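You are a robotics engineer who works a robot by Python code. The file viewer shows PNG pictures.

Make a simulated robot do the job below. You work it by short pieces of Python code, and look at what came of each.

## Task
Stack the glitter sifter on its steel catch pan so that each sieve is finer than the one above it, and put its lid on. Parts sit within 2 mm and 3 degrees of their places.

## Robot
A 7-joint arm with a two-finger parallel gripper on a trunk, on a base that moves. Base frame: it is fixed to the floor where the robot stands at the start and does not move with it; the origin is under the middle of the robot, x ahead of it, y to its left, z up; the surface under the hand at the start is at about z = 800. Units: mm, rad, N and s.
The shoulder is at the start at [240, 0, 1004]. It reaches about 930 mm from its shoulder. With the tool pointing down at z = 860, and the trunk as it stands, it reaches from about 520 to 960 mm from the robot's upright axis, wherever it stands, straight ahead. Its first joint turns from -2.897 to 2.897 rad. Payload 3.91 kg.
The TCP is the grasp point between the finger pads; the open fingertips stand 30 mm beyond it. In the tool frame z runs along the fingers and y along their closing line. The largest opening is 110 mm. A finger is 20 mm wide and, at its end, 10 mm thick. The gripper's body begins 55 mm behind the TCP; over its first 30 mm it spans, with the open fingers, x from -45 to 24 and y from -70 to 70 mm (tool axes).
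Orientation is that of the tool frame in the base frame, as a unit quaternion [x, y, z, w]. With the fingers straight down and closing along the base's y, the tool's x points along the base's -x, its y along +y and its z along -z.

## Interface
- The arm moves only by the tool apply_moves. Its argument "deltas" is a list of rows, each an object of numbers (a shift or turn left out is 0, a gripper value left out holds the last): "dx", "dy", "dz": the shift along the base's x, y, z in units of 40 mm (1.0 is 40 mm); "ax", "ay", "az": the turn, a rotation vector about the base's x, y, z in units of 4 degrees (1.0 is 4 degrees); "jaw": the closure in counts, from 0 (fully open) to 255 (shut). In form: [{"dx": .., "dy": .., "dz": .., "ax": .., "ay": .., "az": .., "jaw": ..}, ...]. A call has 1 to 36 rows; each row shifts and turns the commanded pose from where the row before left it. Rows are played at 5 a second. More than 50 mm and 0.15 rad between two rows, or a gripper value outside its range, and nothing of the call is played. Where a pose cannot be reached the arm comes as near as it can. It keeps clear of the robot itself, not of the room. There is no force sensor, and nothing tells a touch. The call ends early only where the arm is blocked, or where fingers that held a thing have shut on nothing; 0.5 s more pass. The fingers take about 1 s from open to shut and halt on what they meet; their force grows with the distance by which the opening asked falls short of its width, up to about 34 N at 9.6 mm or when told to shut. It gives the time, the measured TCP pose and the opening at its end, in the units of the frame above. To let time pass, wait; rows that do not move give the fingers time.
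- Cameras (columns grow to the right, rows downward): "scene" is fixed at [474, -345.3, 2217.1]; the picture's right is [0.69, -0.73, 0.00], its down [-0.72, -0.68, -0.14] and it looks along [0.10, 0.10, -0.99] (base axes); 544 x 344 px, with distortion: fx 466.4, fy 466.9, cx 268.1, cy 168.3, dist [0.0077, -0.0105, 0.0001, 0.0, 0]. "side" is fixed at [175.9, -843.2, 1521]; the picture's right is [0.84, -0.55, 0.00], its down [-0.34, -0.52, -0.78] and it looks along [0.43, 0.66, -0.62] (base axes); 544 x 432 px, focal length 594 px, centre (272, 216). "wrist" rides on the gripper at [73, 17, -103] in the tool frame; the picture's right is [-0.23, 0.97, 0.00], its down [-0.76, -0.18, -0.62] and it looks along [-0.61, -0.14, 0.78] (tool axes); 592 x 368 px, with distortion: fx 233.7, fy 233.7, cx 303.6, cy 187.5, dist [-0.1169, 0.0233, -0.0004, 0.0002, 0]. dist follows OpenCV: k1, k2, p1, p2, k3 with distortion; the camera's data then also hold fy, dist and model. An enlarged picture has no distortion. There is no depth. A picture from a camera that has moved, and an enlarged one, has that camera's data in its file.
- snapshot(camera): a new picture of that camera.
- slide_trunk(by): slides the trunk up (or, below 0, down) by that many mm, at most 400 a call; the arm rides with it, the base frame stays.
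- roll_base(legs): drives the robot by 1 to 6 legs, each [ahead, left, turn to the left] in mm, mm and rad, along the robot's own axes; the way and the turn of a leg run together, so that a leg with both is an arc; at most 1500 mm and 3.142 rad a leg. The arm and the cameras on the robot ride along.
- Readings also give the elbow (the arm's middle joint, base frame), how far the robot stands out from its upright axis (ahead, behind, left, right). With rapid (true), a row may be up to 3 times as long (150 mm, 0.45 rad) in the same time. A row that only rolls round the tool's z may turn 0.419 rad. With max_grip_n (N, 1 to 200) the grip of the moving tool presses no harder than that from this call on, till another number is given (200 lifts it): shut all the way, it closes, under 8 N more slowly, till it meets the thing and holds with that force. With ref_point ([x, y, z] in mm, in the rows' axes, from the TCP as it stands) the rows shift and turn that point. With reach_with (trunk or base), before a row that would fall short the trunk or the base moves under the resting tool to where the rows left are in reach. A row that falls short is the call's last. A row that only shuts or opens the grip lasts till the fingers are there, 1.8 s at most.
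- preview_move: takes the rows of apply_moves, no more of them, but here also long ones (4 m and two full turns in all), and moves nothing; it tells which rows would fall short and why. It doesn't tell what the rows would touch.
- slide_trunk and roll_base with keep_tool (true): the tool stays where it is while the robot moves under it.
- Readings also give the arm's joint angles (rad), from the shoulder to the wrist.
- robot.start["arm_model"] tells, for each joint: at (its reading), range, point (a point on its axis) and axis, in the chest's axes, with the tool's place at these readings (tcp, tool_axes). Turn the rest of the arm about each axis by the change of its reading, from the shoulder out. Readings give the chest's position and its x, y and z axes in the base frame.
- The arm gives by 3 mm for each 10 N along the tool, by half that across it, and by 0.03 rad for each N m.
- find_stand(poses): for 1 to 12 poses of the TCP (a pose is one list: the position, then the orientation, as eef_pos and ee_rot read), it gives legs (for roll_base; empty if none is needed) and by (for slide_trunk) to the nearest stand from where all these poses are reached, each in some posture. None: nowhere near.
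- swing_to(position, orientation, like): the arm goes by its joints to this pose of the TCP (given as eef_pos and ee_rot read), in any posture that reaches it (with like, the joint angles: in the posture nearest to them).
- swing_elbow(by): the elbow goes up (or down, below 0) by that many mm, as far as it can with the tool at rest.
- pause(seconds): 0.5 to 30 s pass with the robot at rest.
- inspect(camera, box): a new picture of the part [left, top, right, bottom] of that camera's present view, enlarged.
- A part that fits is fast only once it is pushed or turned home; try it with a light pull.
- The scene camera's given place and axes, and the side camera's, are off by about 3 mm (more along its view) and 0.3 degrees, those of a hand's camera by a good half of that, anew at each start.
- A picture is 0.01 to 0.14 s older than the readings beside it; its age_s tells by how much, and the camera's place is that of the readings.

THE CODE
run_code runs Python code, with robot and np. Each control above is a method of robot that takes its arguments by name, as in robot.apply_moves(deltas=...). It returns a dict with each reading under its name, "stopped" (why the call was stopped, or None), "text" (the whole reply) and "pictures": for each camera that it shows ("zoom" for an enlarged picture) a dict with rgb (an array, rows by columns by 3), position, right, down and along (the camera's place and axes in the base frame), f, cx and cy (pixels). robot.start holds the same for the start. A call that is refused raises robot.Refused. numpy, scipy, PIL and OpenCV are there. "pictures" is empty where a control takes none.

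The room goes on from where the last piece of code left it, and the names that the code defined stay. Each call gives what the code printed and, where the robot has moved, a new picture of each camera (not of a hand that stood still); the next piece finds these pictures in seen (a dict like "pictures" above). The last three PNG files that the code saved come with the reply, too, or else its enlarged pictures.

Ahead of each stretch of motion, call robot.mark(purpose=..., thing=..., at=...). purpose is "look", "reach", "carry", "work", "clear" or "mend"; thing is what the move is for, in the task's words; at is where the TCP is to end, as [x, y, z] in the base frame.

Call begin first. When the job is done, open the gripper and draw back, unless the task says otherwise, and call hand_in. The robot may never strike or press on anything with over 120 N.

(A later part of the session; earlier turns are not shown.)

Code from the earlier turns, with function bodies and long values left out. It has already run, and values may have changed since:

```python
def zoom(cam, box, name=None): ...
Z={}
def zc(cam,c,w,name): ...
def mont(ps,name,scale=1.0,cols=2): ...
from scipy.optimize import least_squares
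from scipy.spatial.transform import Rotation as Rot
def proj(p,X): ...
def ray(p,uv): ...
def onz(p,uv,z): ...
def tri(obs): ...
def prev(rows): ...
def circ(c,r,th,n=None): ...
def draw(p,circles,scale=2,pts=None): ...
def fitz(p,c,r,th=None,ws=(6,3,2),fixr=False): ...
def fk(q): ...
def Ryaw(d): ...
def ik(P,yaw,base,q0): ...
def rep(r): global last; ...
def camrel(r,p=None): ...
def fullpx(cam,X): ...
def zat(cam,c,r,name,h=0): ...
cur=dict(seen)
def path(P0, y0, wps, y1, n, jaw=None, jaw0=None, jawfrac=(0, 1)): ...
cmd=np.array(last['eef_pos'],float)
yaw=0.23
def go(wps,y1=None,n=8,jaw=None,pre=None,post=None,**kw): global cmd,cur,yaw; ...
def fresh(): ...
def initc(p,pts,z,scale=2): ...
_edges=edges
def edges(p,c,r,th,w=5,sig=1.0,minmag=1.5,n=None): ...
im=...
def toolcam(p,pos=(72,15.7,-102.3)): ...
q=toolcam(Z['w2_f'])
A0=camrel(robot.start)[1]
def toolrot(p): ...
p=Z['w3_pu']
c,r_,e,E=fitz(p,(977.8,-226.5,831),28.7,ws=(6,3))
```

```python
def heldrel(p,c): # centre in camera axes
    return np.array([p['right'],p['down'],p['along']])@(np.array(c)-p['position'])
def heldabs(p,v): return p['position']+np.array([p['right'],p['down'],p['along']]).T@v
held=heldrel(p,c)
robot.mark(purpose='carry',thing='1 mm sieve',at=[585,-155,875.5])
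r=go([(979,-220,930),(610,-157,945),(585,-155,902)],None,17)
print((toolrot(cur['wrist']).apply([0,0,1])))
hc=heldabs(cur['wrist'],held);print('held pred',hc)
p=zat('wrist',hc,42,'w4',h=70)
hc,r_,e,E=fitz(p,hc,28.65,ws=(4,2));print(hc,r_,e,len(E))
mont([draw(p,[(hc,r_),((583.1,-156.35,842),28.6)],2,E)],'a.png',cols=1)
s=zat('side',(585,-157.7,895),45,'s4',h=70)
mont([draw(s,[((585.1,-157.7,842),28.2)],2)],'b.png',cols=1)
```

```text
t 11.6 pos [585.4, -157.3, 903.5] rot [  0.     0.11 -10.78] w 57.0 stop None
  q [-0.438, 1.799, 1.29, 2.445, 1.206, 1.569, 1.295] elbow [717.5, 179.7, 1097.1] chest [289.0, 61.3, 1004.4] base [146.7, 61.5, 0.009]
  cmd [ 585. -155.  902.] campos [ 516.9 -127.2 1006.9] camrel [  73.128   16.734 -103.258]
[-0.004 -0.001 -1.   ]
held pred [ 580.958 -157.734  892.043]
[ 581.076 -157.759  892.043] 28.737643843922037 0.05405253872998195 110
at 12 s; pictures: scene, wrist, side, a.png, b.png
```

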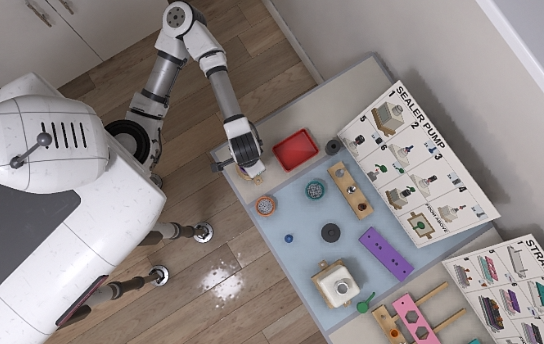

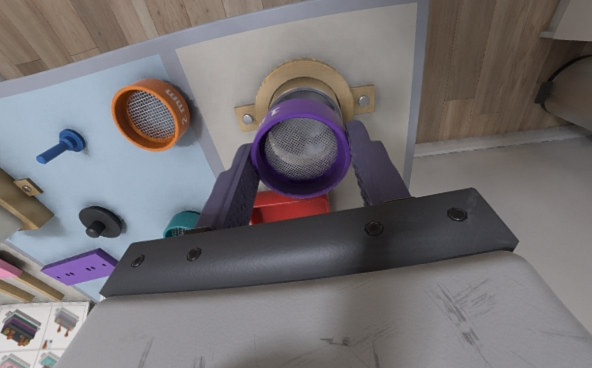

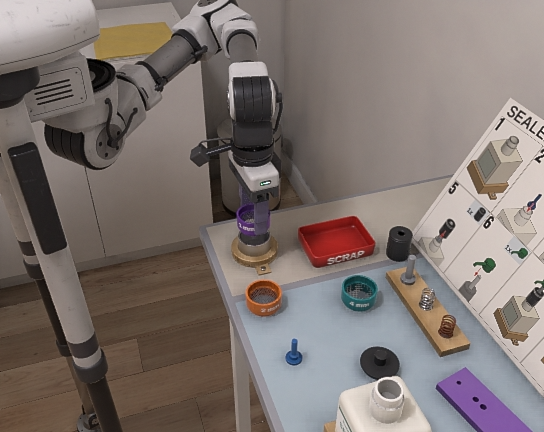

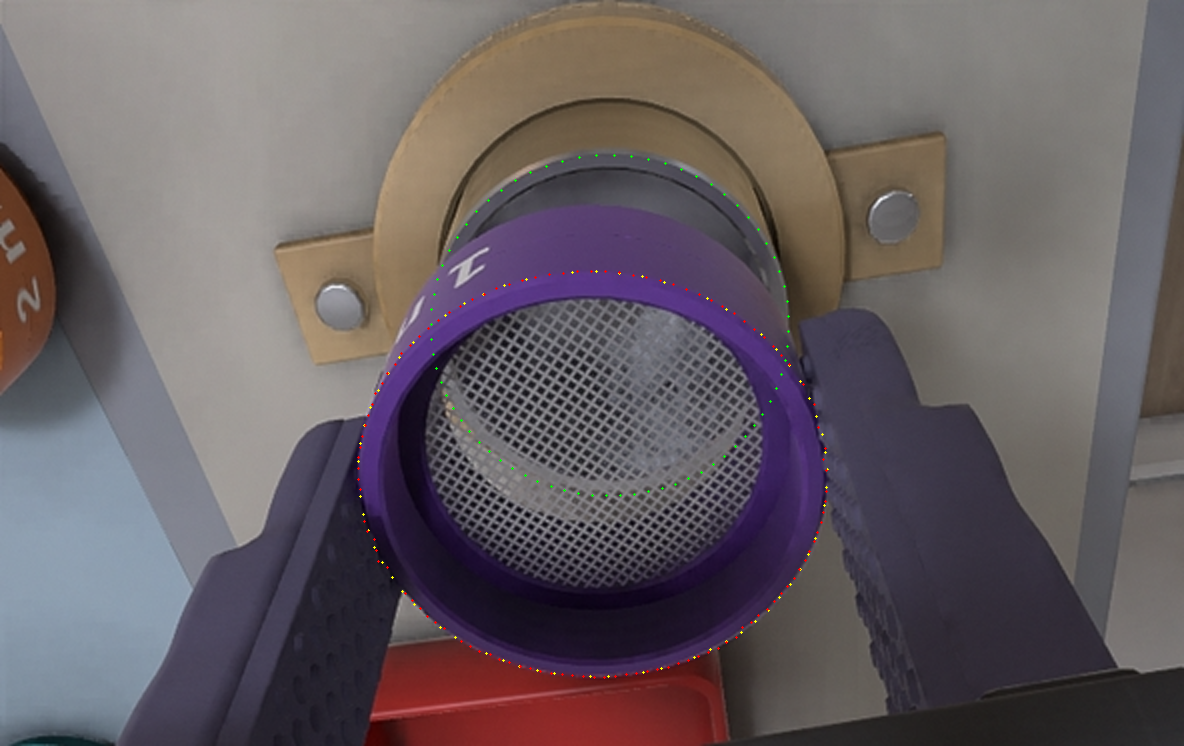

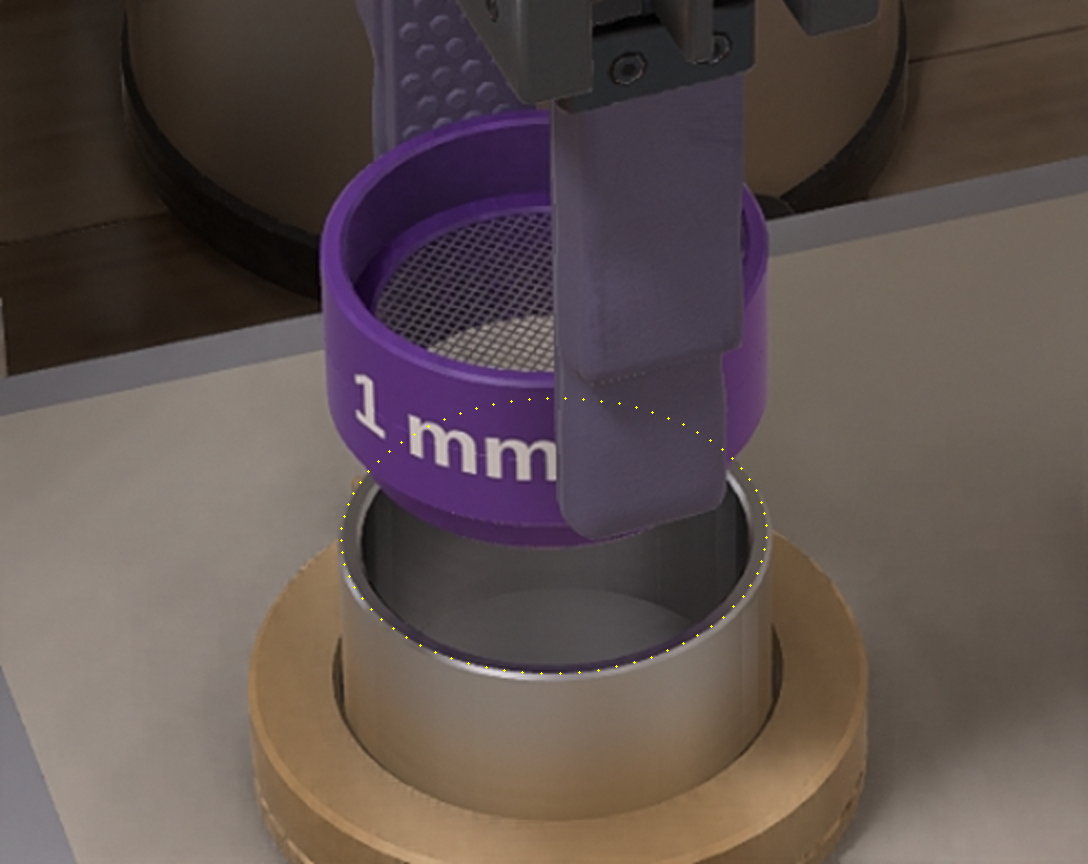

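```python
def arc(a,b,n=60): return np.radians(np.linspace(a,b,n))
s=Z['s4']
cs,rs,e,E=fitz(s,(583,-158.7,892),28.75,th=arc(70,232),ws=(8,4,2),fixr=True);print('side held',cs,rs,e,len(E))
cs,rs,e,E=fitz(s,cs,28.75,th=np.r_[arc(65,232),arc(-35,-10,15)],ws=(2,2));print('side held',cs,rs,e,len(E))
a=draw(s,[(cs,rs),(cs-[0,0,22],rs),(cs-[0,0,32],25)],2,E)
p=zat('wrist',(583,-156.4,842),31,'w4b')
ims=[]
for z in (840,842,844):
    c0=onz(Z['w_pan'],proj(Z['w_pan'],(583.1,-156.35,842)),z)[0]
    c1,r1,e,E1=fitz(Z['w_pan'],c0,26.2,th=arc(90,270),ws=(3,2));
    c0=onz(p,proj(p,(583.1,-156.35,842)),z)[0]
    c2,r2,e2,E2=fitz(p,c0,26.3*(1007-z)/165,th=arc(90,215),ws=(4,2));print(z,c1,round(r1,2),round(e,2),c2,round(r2,2),round(e2,2))
    if z==842: b=draw(p,[(c2,r2),(c2,28.2)],2,E2)
mont([a],'a.png',cols=1);mont([b],'b.png',cols=1)
po=zat('wrist',(527.6,-275,831),36,'w4_or',h=30)
for z in (830,831,832):
    c0=onz(po,proj(po,(527.8,-275.3,831)),z)[0]
    print(fitz(po,c0,28.7,ws=(5,2))[:3],fitz(Z['w_or'],(527.6,-275,z),28.7,ws=(4,2))[:3])
print('screws',tri([(Z['w_pan'],(109.5,183.5)),(Z['w4'],(169.5,153))]),tri([(Z['w_pan'],(470,192)),(Z['w4'],(446.5,108.5))]))
```

```text
side held [ 583.91  -158.807  892.   ] 28.75 0.052624075025825334 58
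side held [ 583.995 -158.867  892.   ] 28.834611247349045 0.05111932494093985 72
840 [ 583.848 -156.284  840.   ] 26.36 0.04 [ 583.876 -156.799  840.   ] 26.8 0.04
842 [ 583.143 -156.24   842.   ] 26.21 0.06 [ 583.074 -156.444  842.   ] 26.48 0.04
844 [ 582.453 -156.196  844.   ] 26.08 0.05 [ 582.272 -156.089  844.   ] 26.16 0.04
(array([ 526.918, -276.71 ,  830.   ]), np.float64(29.054024627698603), np.float64(0.029864218920920393)) (array([ 527.959, -275.689,  830.   ]), np.float64(28.89027334310321), np.float64(0.019379870561923696))
(array([ 526.857, -275.861,  831.   ]), np.float64(28.88850865515864), np.float64(0.022678582568829597)) (array([ 527.767, -275.343,  831.   ]), np.float64(28.814650818925177), np.float64(0.021123496529071417))
(array([ 526.798, -275.012,  832.   ]), np.float64(28.72640333523314), np.float64(0.020796649496007902)) (array([ 527.578, -274.989,  832.   ]), np.float64(28.733252956165103), np.float64(0.026429243213378584))
screws (array([ 569.8, -206. ,  809.1]), array([0.6, 0.6])) (array([ 606.5, -103.1,  780.8]), array([0., 0.]))
at 12 s; pictures: a.png, b.png
```

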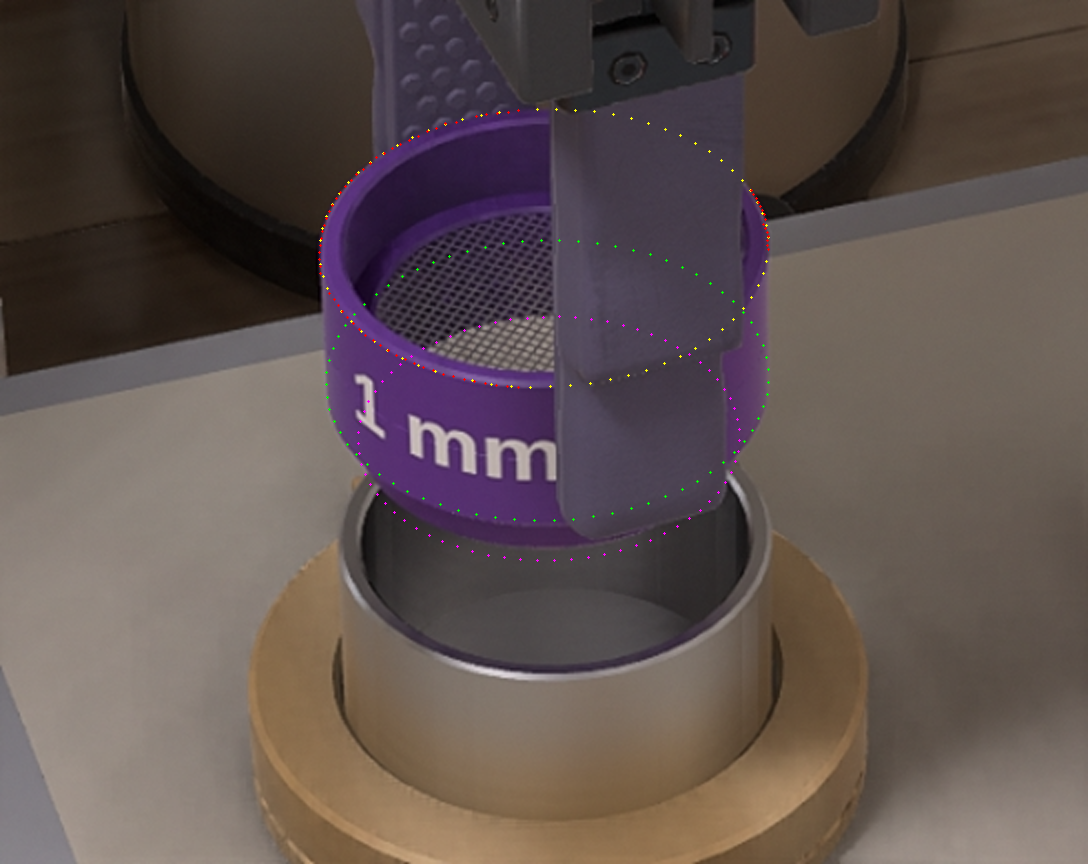

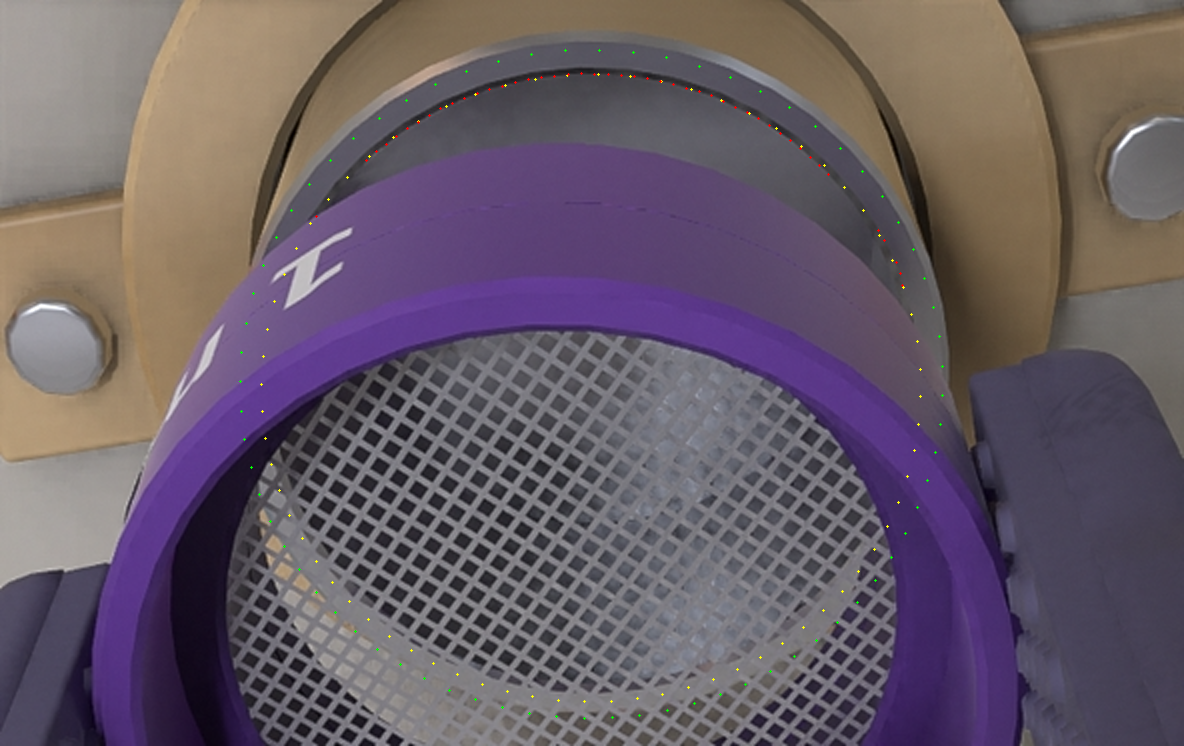

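```python
held=heldrel(Z['w4'],hc)
def meas(tag,tgt_w,tgt_s,rt=28.7):
    hc=heldabs(cur['wrist'],held);print('held pred',hc,'toolz',toolrot(cur['wrist']).apply([0,0,1]))
    p=zat('wrist',hc,38,'w'+tag,h=45)
    hc,r_,e,E=fitz(p,hc,28.7,ws=(4,2));print('wrist held',hc,round(r_,2),round(e,2),len(E),'delta',np.array(tgt_w)-hc)
    mont([draw(p,[(hc,r_),(tgt_w,rt)],2,E)],'a.png',cols=1)
    c0=hc+[2.9,-1.1,0]
    s=zat('side',c0,42,'s'+tag,h=55)
    cs,rs,e,E=fitz(s,c0,28.8,th=np.r_[arc(65,232),arc(-35,-10,15)],ws=(6,3,2));d=np.array(tgt_s)-cs
    print('side held',cs,round(rs,2),round(e,2),len(E),'delta',d,'lat',round(d[:2]@[.859,-.512],2),'along',round(d[:2]@[.512,.859],2))
    mont([draw(s,[],2,E)],'b.png',cols=1)
    return hc,cs
x,y=586.55,-153.55
r=go([(x,y,895),(x,y,885)],None,4)
hc,cs=meas('5',(582.8,-156.3,842),(585.1,-157.74,842))
```

```text
t 13.0 pos [588.5, -154.7, 885.1] rot [  0.     0.11 -10.78] w 57.0 stop None
  q [-0.443, 1.78, 1.34, 2.463, 1.258, 1.548, 1.295] elbow [718.2, 182.2, 1085.4] chest [289.0, 61.3, 1004.4] base [146.7, 61.5, 0.009]
  cmd [ 586.55 -153.55  885.  ] campos [ 519.4 -125.4  989.4] camrel [  73.569   15.835 -104.157]
held pred [ 583.547 -155.772  874.475] toolz [-0.004  0.002 -1.   ]
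wrist held [ 583.533 -155.726  874.475] 28.7 0.08 105 delta [ -0.733  -0.574 -32.475]
side held [ 585.576 -157.102  874.475] 28.78 0.05 71 delta [ -0.476  -0.638 -32.475] lat -0.08 along -0.79
at 13 s; pictures: scene, wrist, side, a.png, b.png
```

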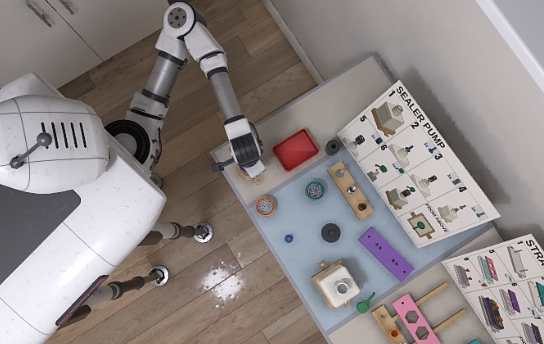

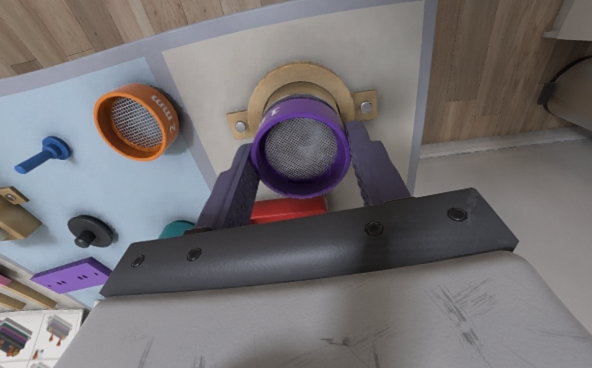

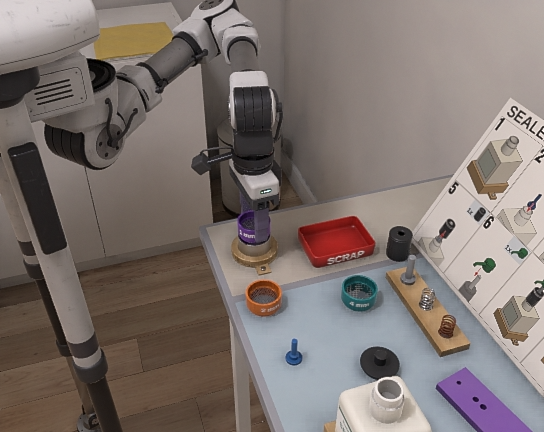

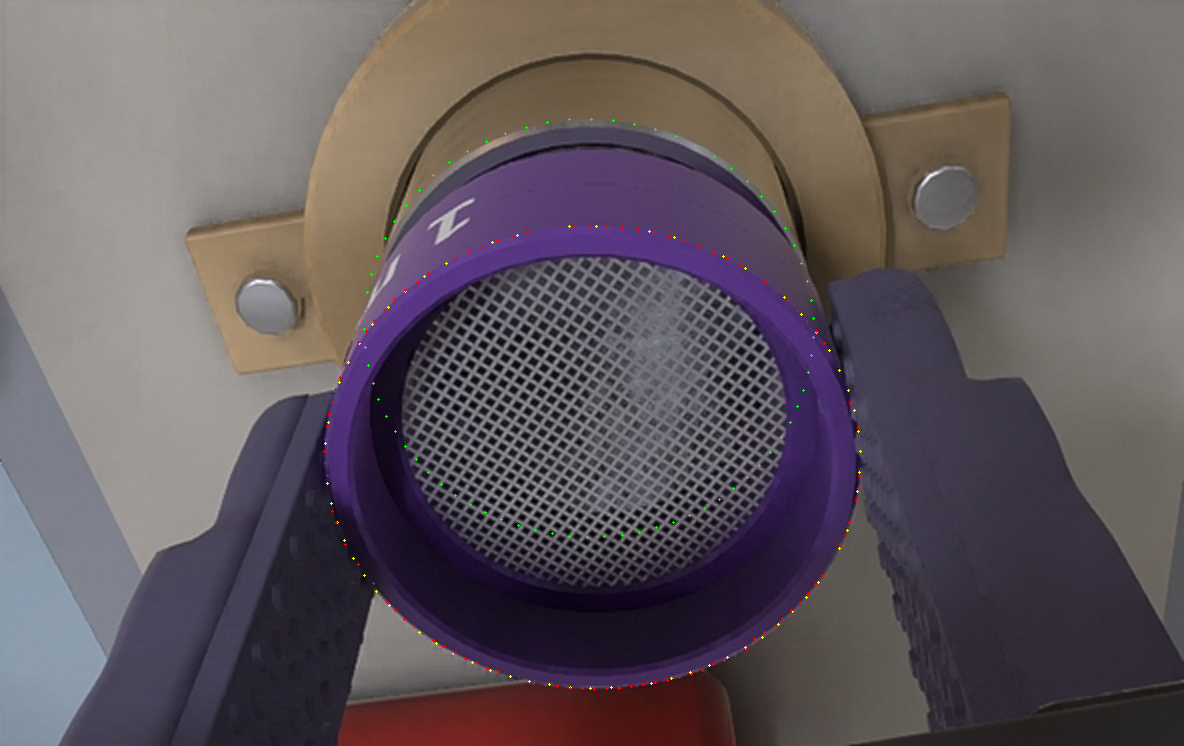

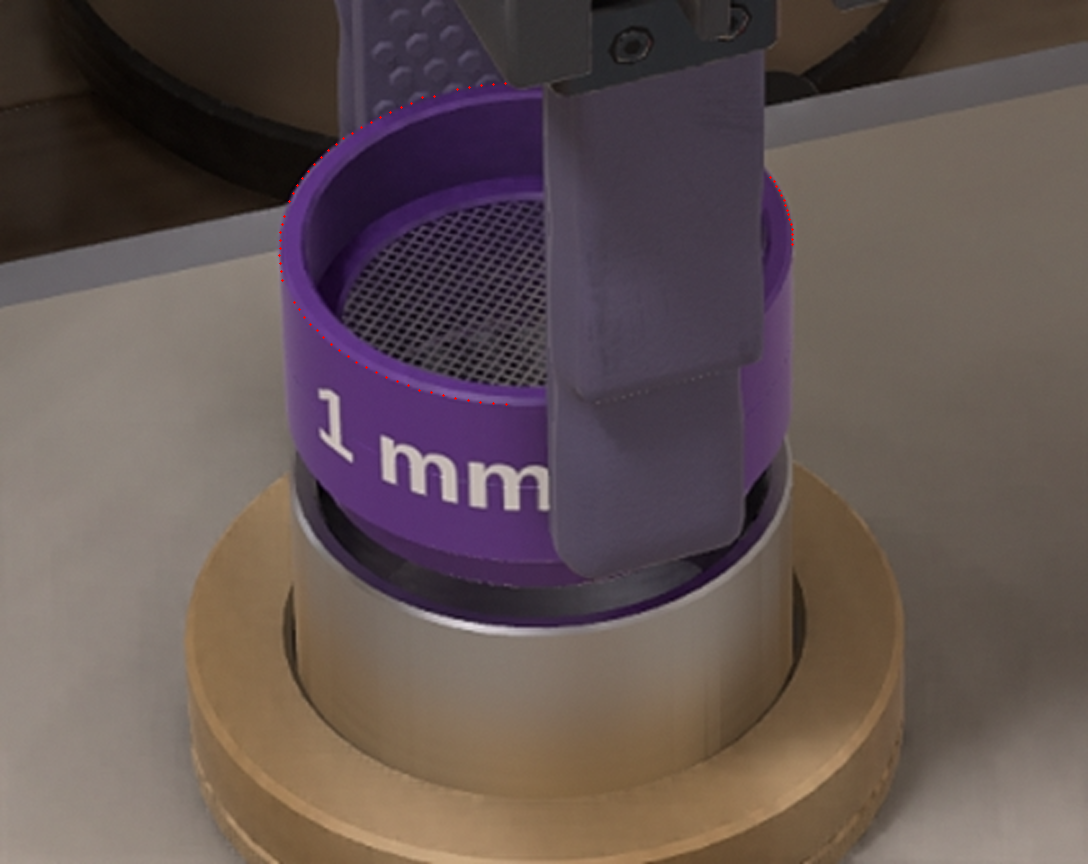

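```python
x,y=586.05,-154.05
r=go([(x,y,882),(x,y,873)],None,5)
hc,cs=meas('6',(582.8,-156.3,842),(585.1,-157.74,842))
```

```text
t 14.2 pos [587.0, -155.1, 876.5] rot [  0.     0.11 -10.78] w 57.0 stop None
  q [-0.442, 1.772, 1.37, 2.471, 1.286, 1.534, 1.29] elbow [720.5, 180.2, 1081.0] chest [288.3, 61.3, 1004.7] base [146.7, 61.5, 0.009]
  cmd [ 586.05 -154.05  873.  ] campos [ 519.1 -124.4  978.1] camrel [  72.647   17.436 -101.459]
held pred [ 583.436 -154.966  863.338] toolz [-0.003 -0.    -1.   ]
wrist held [ 583.383 -154.925  863.338] 28.69 0.06 107 delta [ -0.583  -1.375 -21.338]
side held [ 585.759 -155.046  863.338] 28.81 0.06 73 delta [ -0.659  -2.694 -21.338] lat 0.81 along -2.65
at 14 s; pictures: scene, wrist, side, a.png, b.png
```

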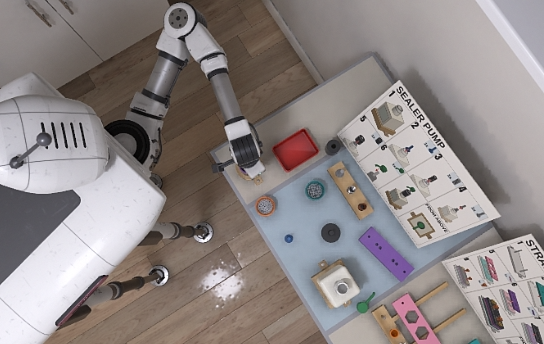

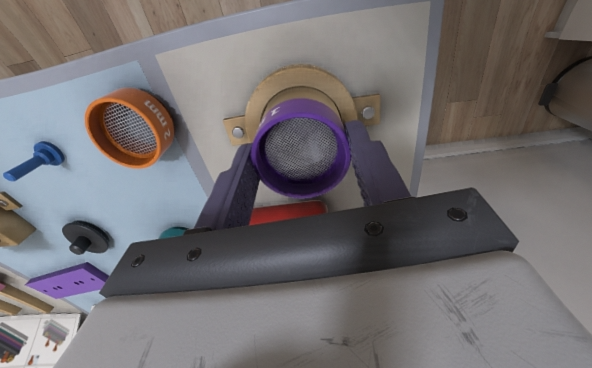

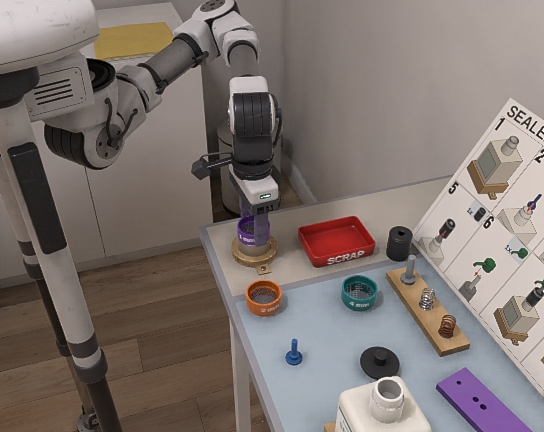

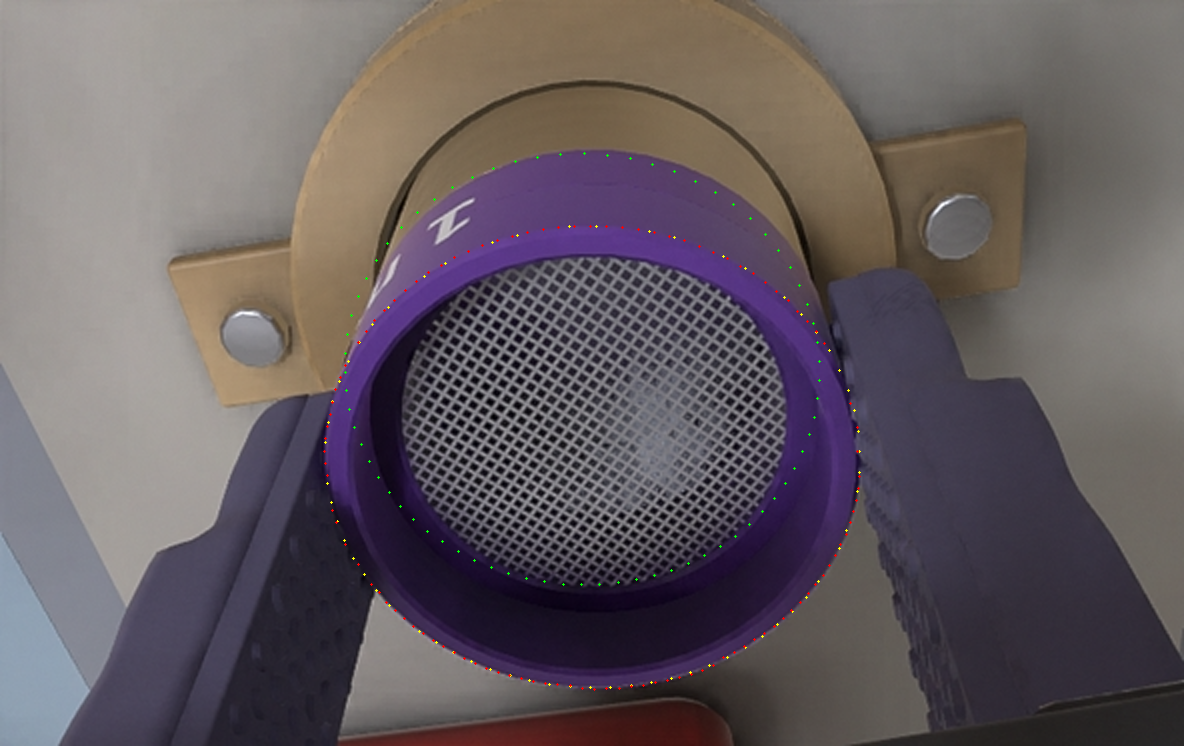

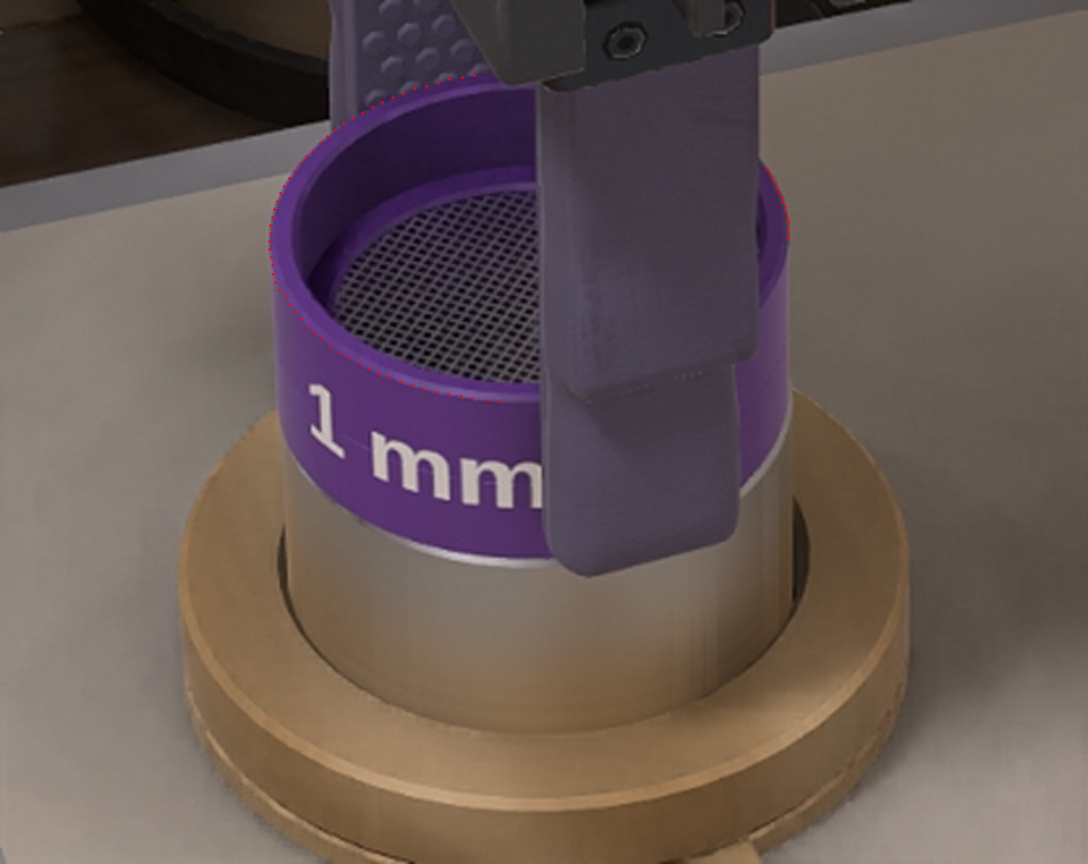

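```python
robot.mark(purpose='clear',thing='1 mm sieve',at=[585,-157,912])
r=go([(x,y,895),(585,-157,912)],None,3,pre=[{'jaw':65}])
s=zat('side',(585.3,-157.3,864),42,'s7',h=45)
c7s,rs,e,E=fitz(s,(585.3,-156.5,864),28.8,ws=(8,3,2));print('side purple',c7s,rs,e,len(E))
a=draw(s,[],2,E)
p=zat('wrist',(583,-155.6,864),45,'w7',h=45)
c7w,rs,e,E=fitz(p,(583,-155.6,864),28.7,ws=(6,3,2));print('wrist purple',c7w,rs,e,len(E))
mont([a],'a.png',cols=1);mont([draw(p,[],2,E)],'b.png',cols=1)
if not r['stopped'] and abs(c7s[0]-585.3)<2:
    robot.mark(purpose='reach',thing='2 mm sieve',at=[530.4,-273.6,843])
    r=go([(530.4,-273.6,915),(530.4,-273.6,870),(530.4,-273.6,843)],None,9)
    p=zat('wrist',(527.2,-275.5,831),40,'w8',h=30)
    c,rs,e,E=fitz(p,(527.2,-275.5,831),28.7,ws=(10,4,2));print('wrist orange',c,rs,e,len(E),'ideal',heldabs(p,held))
    mont([draw(p,[],2,E)],'c.png',cols=1)
```

```text
t 16.2 pos [584.2, -158.5, 912.0] rot [  0.     0.11 -10.78] w 81.9 stop None
  q [-0.431, 1.81, 1.267, 2.431, 1.183, 1.58, 1.297] elbow [719.0, 175.3, 1100.9] chest [288.5, 61.2, 1004.5] base [146.7, 61.5, 0.009]
  cmd [ 585. -157.  912.] campos [ 517.1 -129.2 1016.1] camrel [  71.604   16.209 -103.961]
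side purple [ 585.708 -155.845  864.   ] 28.97428669776818 0.044311325917767874 69
wrist purple [ 582.777 -155.432  864.   ] 28.933519555590717 0.021722655454048834 113
t 18.4 pos [531.4, -274.2, 843.4] rot [  0.     0.11 -10.78] w 81.9 stop None
  q [0.023, 1.824, 1.557, 2.269, 1.363, 1.417, 1.058] elbow [732.4, 21.2, 1096.2] chest [288.5, 61.2, 1004.5] base [146.7, 61.5, 0.009]
  cmd [ 530.4 -273.6  843. ] campos [ 463.3 -245.8  946. ] camrel [  72.415   15.139 -102.459]
wrist orange [ 526.665 -275.937  831.   ] 28.5811038366433 0.02959952997801807 111 ideal [ 527.575 -276.165  831.142]
at 18 s; pictures: scene, wrist, side, a.png, b.png, c.png
```

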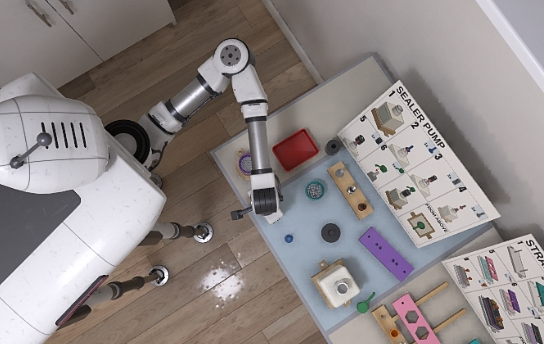

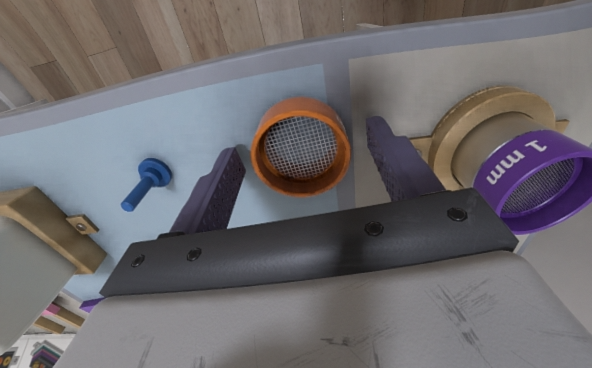

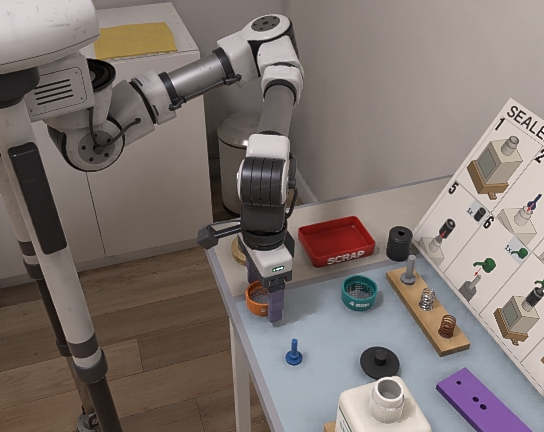

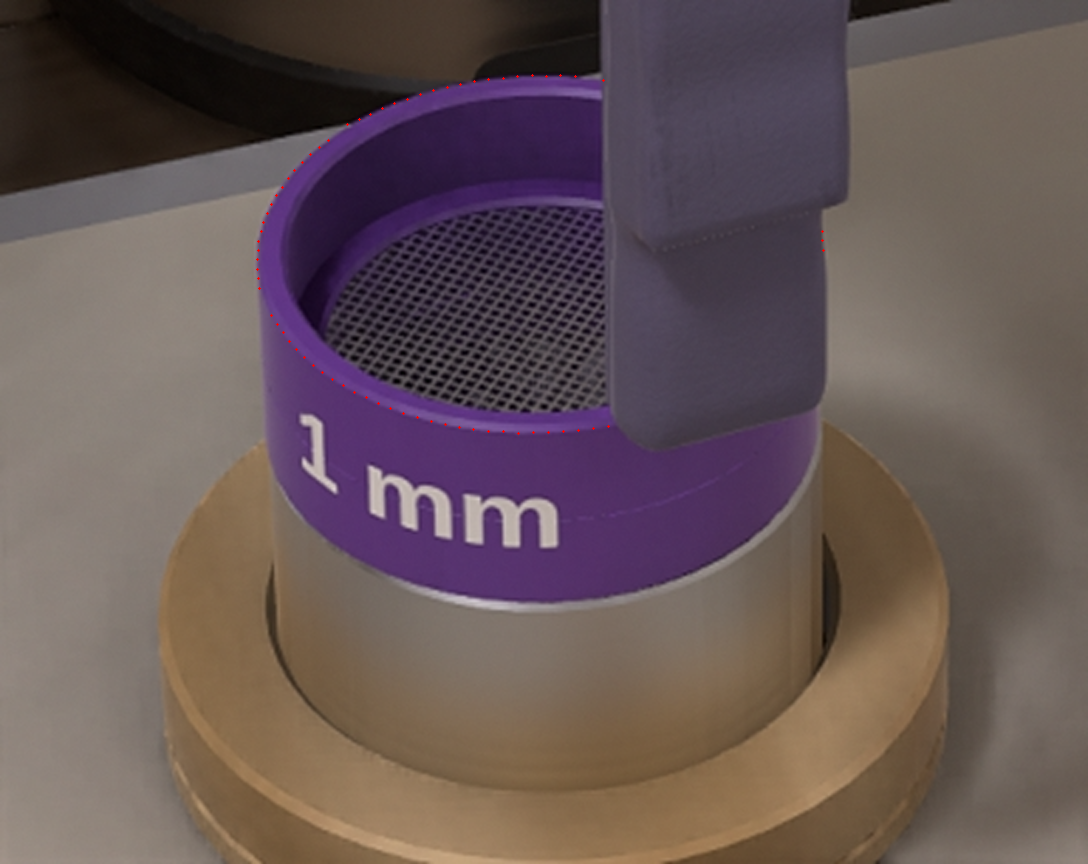

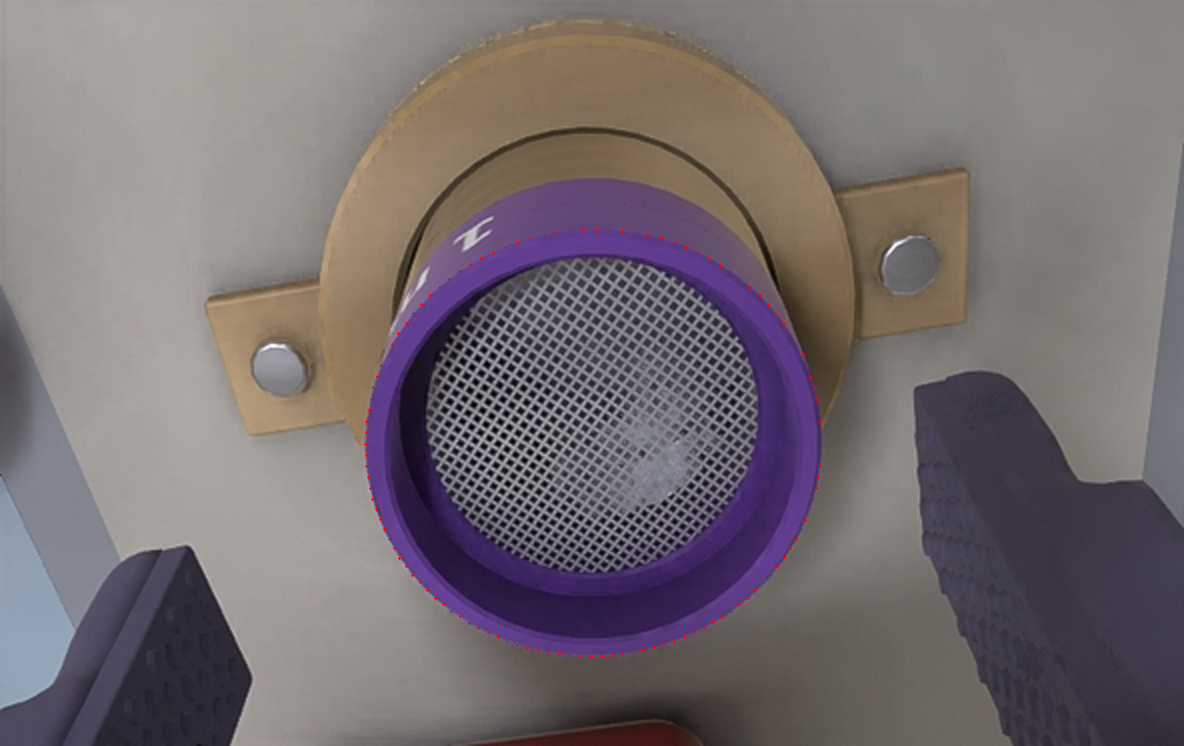

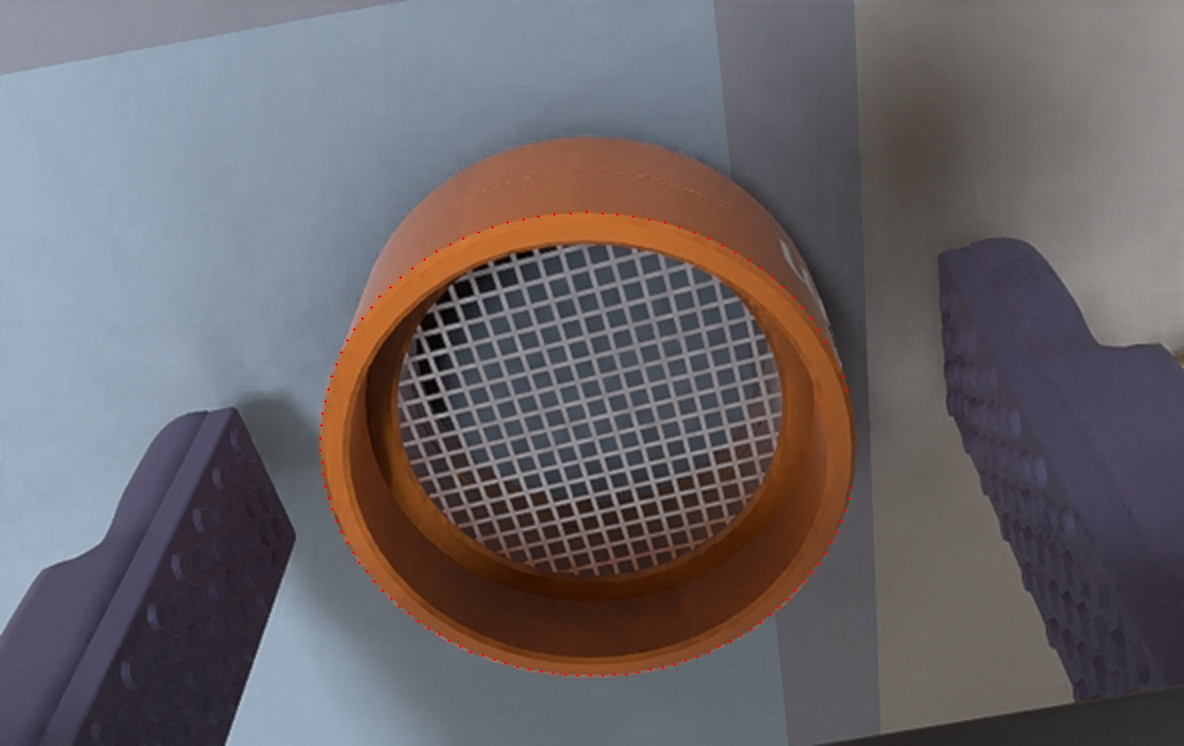

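```python
r=rep(robot.apply_moves(deltas=[{'jaw':255}]))
assert 54<r['gripper_width']<60
robot.mark(purpose='carry',thing='2 mm sieve',at=[586.3,-154.2,897.5])
x,y=586.5,-154.2
r=go([(531,-272,935),(x,y,942),(x,y,913)],None,10)
hc=heldabs(cur['wrist'],held)
p=zat('wrist',hc,38,'w9',h=45)
hc,r_,e,E=fitz(p,hc-[.6,0,0],28.7,ws=(8,4,2));print(hc,r_)
hc=p['position']+(hc-p['position'])*28.7/r_;held=heldrel(p,hc)
c7w_=Z['w7']['position']+(c7w-Z['w7']['position'])*28.7/28.93;print(c7w_)
c7s_=onz(Z['s6'],proj(Z['s6'],(585.759,-155.046,863.338)),865)[0];print(c7s_)
hc,cs=meas('9',c7w_,c7s_)
```

```text
t 19.7 pos [531.5, -274.2, 843.1] rot [  0.     0.11 -10.78] w 56.9 stop None
  q [0.023, 1.824, 1.557, 2.269, 1.363, 1.415, 1.058] elbow [732.4, 21.2, 1096.2] chest [288.5, 61.2, 1004.5] base [146.7, 61.5, 0.009]
t 22.2 pos [586.6, -155.2, 913.7] rot [  0.     0.11 -10.78] w 56.9 stop None
  q [-0.44, 1.796, 1.257, 2.433, 1.185, 1.595, 1.3] elbow [716.6, 180.7, 1096.7] chest [288.5, 61.2, 1004.5] base [146.7, 61.5, 0.009]
  cmd [ 586.5 -154.2  913. ] campos [ 519.4 -126.5 1016. ] camrel [  71.586   15.602 -102.161]
[ 582.639 -156.924  901.078] 28.687356767236828
[ 582.255 -155.223  865.209]
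[ 584.732 -156.716  865.   ]
held pred [ 582.66  -156.942  901.024] toolz [-0.005 -0.001 -1.   ]
wrist held [ 582.674 -156.964  901.024] 28.71 0.05 106 delta [ -0.42    1.741 -35.815]
side held [ 585.472 -156.671  901.024] 28.91 0.03 73 delta [ -0.74   -0.045 -36.024] lat -0.61 along -0.42
at 22 s; pictures: scene, wrist, side, a.png, b.png
```

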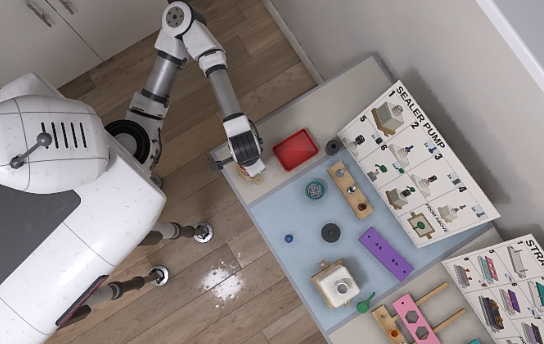

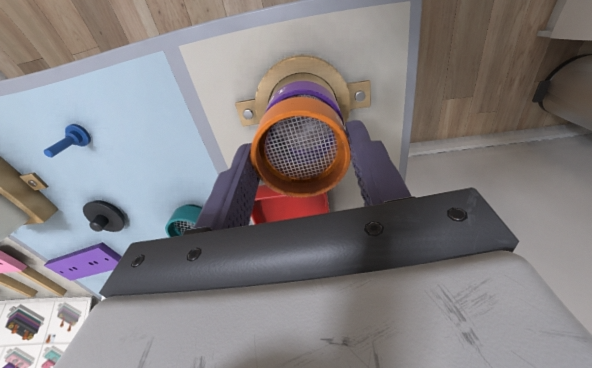

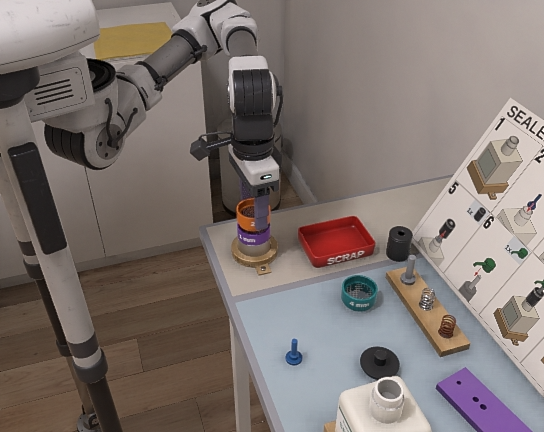

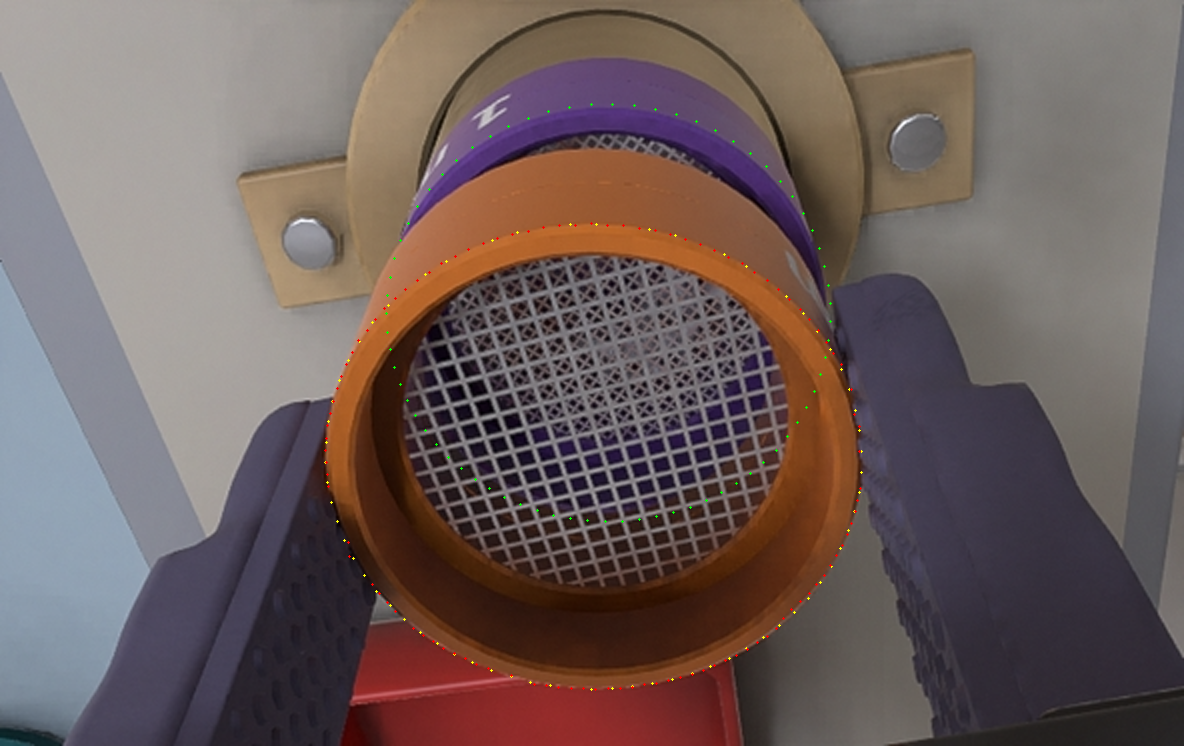

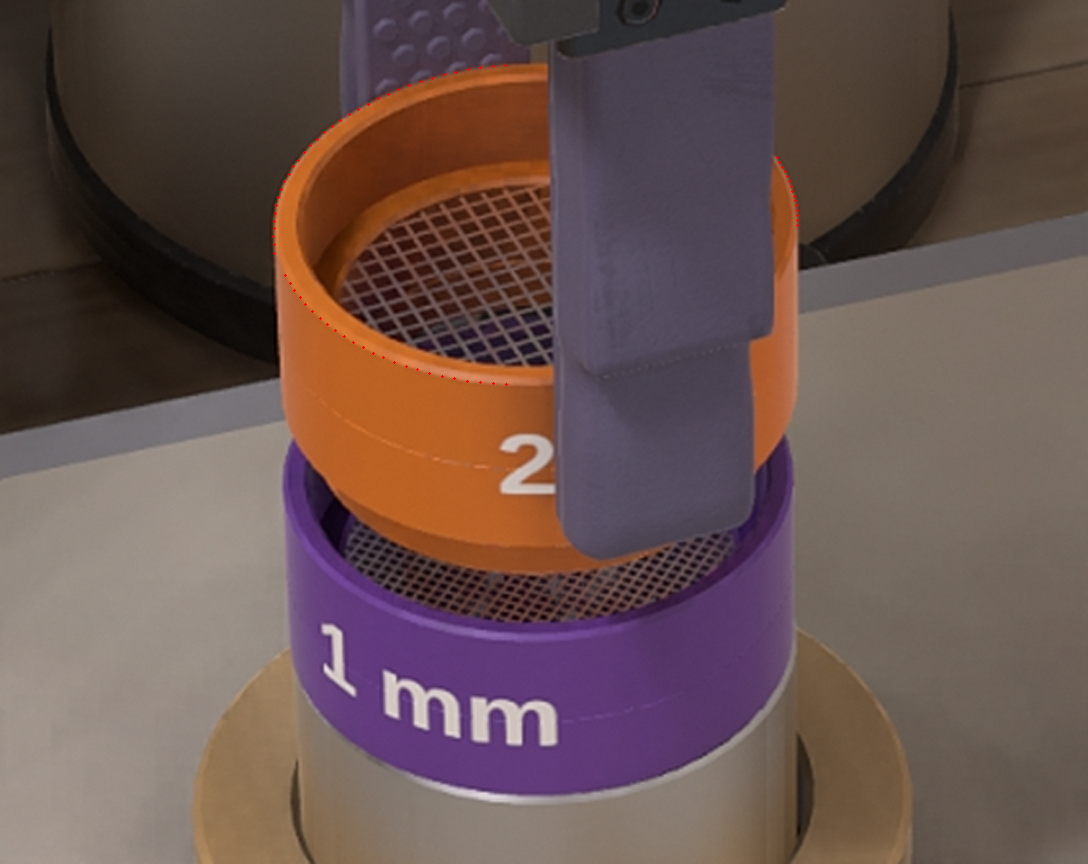

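```python
print(fitz(Z['w9'],(582.5,-156.1,865),28.7,th=arc(95,220),ws=(5,3,2),fixr=True)[:3])
x,y=586.4,-153.7
r=go([(x,y,908),(x,y,896)],None,6)
hc,cs=meas('10',c7w_,c7s_)
```

```text
(array([ 582.541, -155.604,  865.   ]), 28.7, np.float64(0.04309644298734483))
t 23.6 pos [585.4, -155.2, 899.8] rot [  0.     0.11 -10.78] w 56.9 stop None
  q [-0.443, 1.78, 1.295, 2.45, 1.222, 1.58, 1.297] elbow [720.6, 182.6, 1089.4] chest [288.2, 61.4, 1004.8] base [146.7, 61.5, 0.009]
  cmd [ 586.4 -153.7  896. ] campos [ 518.1 -125.  1002.9] camrel [  71.967   17.056 -102.96 ]
held pred [ 581.426 -155.304  887.936] toolz [-0.005 -0.    -1.   ]
wrist held [ 581.417 -155.283  887.936] 28.68 0.05 108 delta [  0.838   0.06  -22.727]
side held [ 585.239 -155.588  887.936] 28.87 0.03 73 delta [ -0.507  -1.128 -22.936] lat 0.14 along -1.23
at 24 s; pictures: scene, wrist, side, a.png, b.png
```

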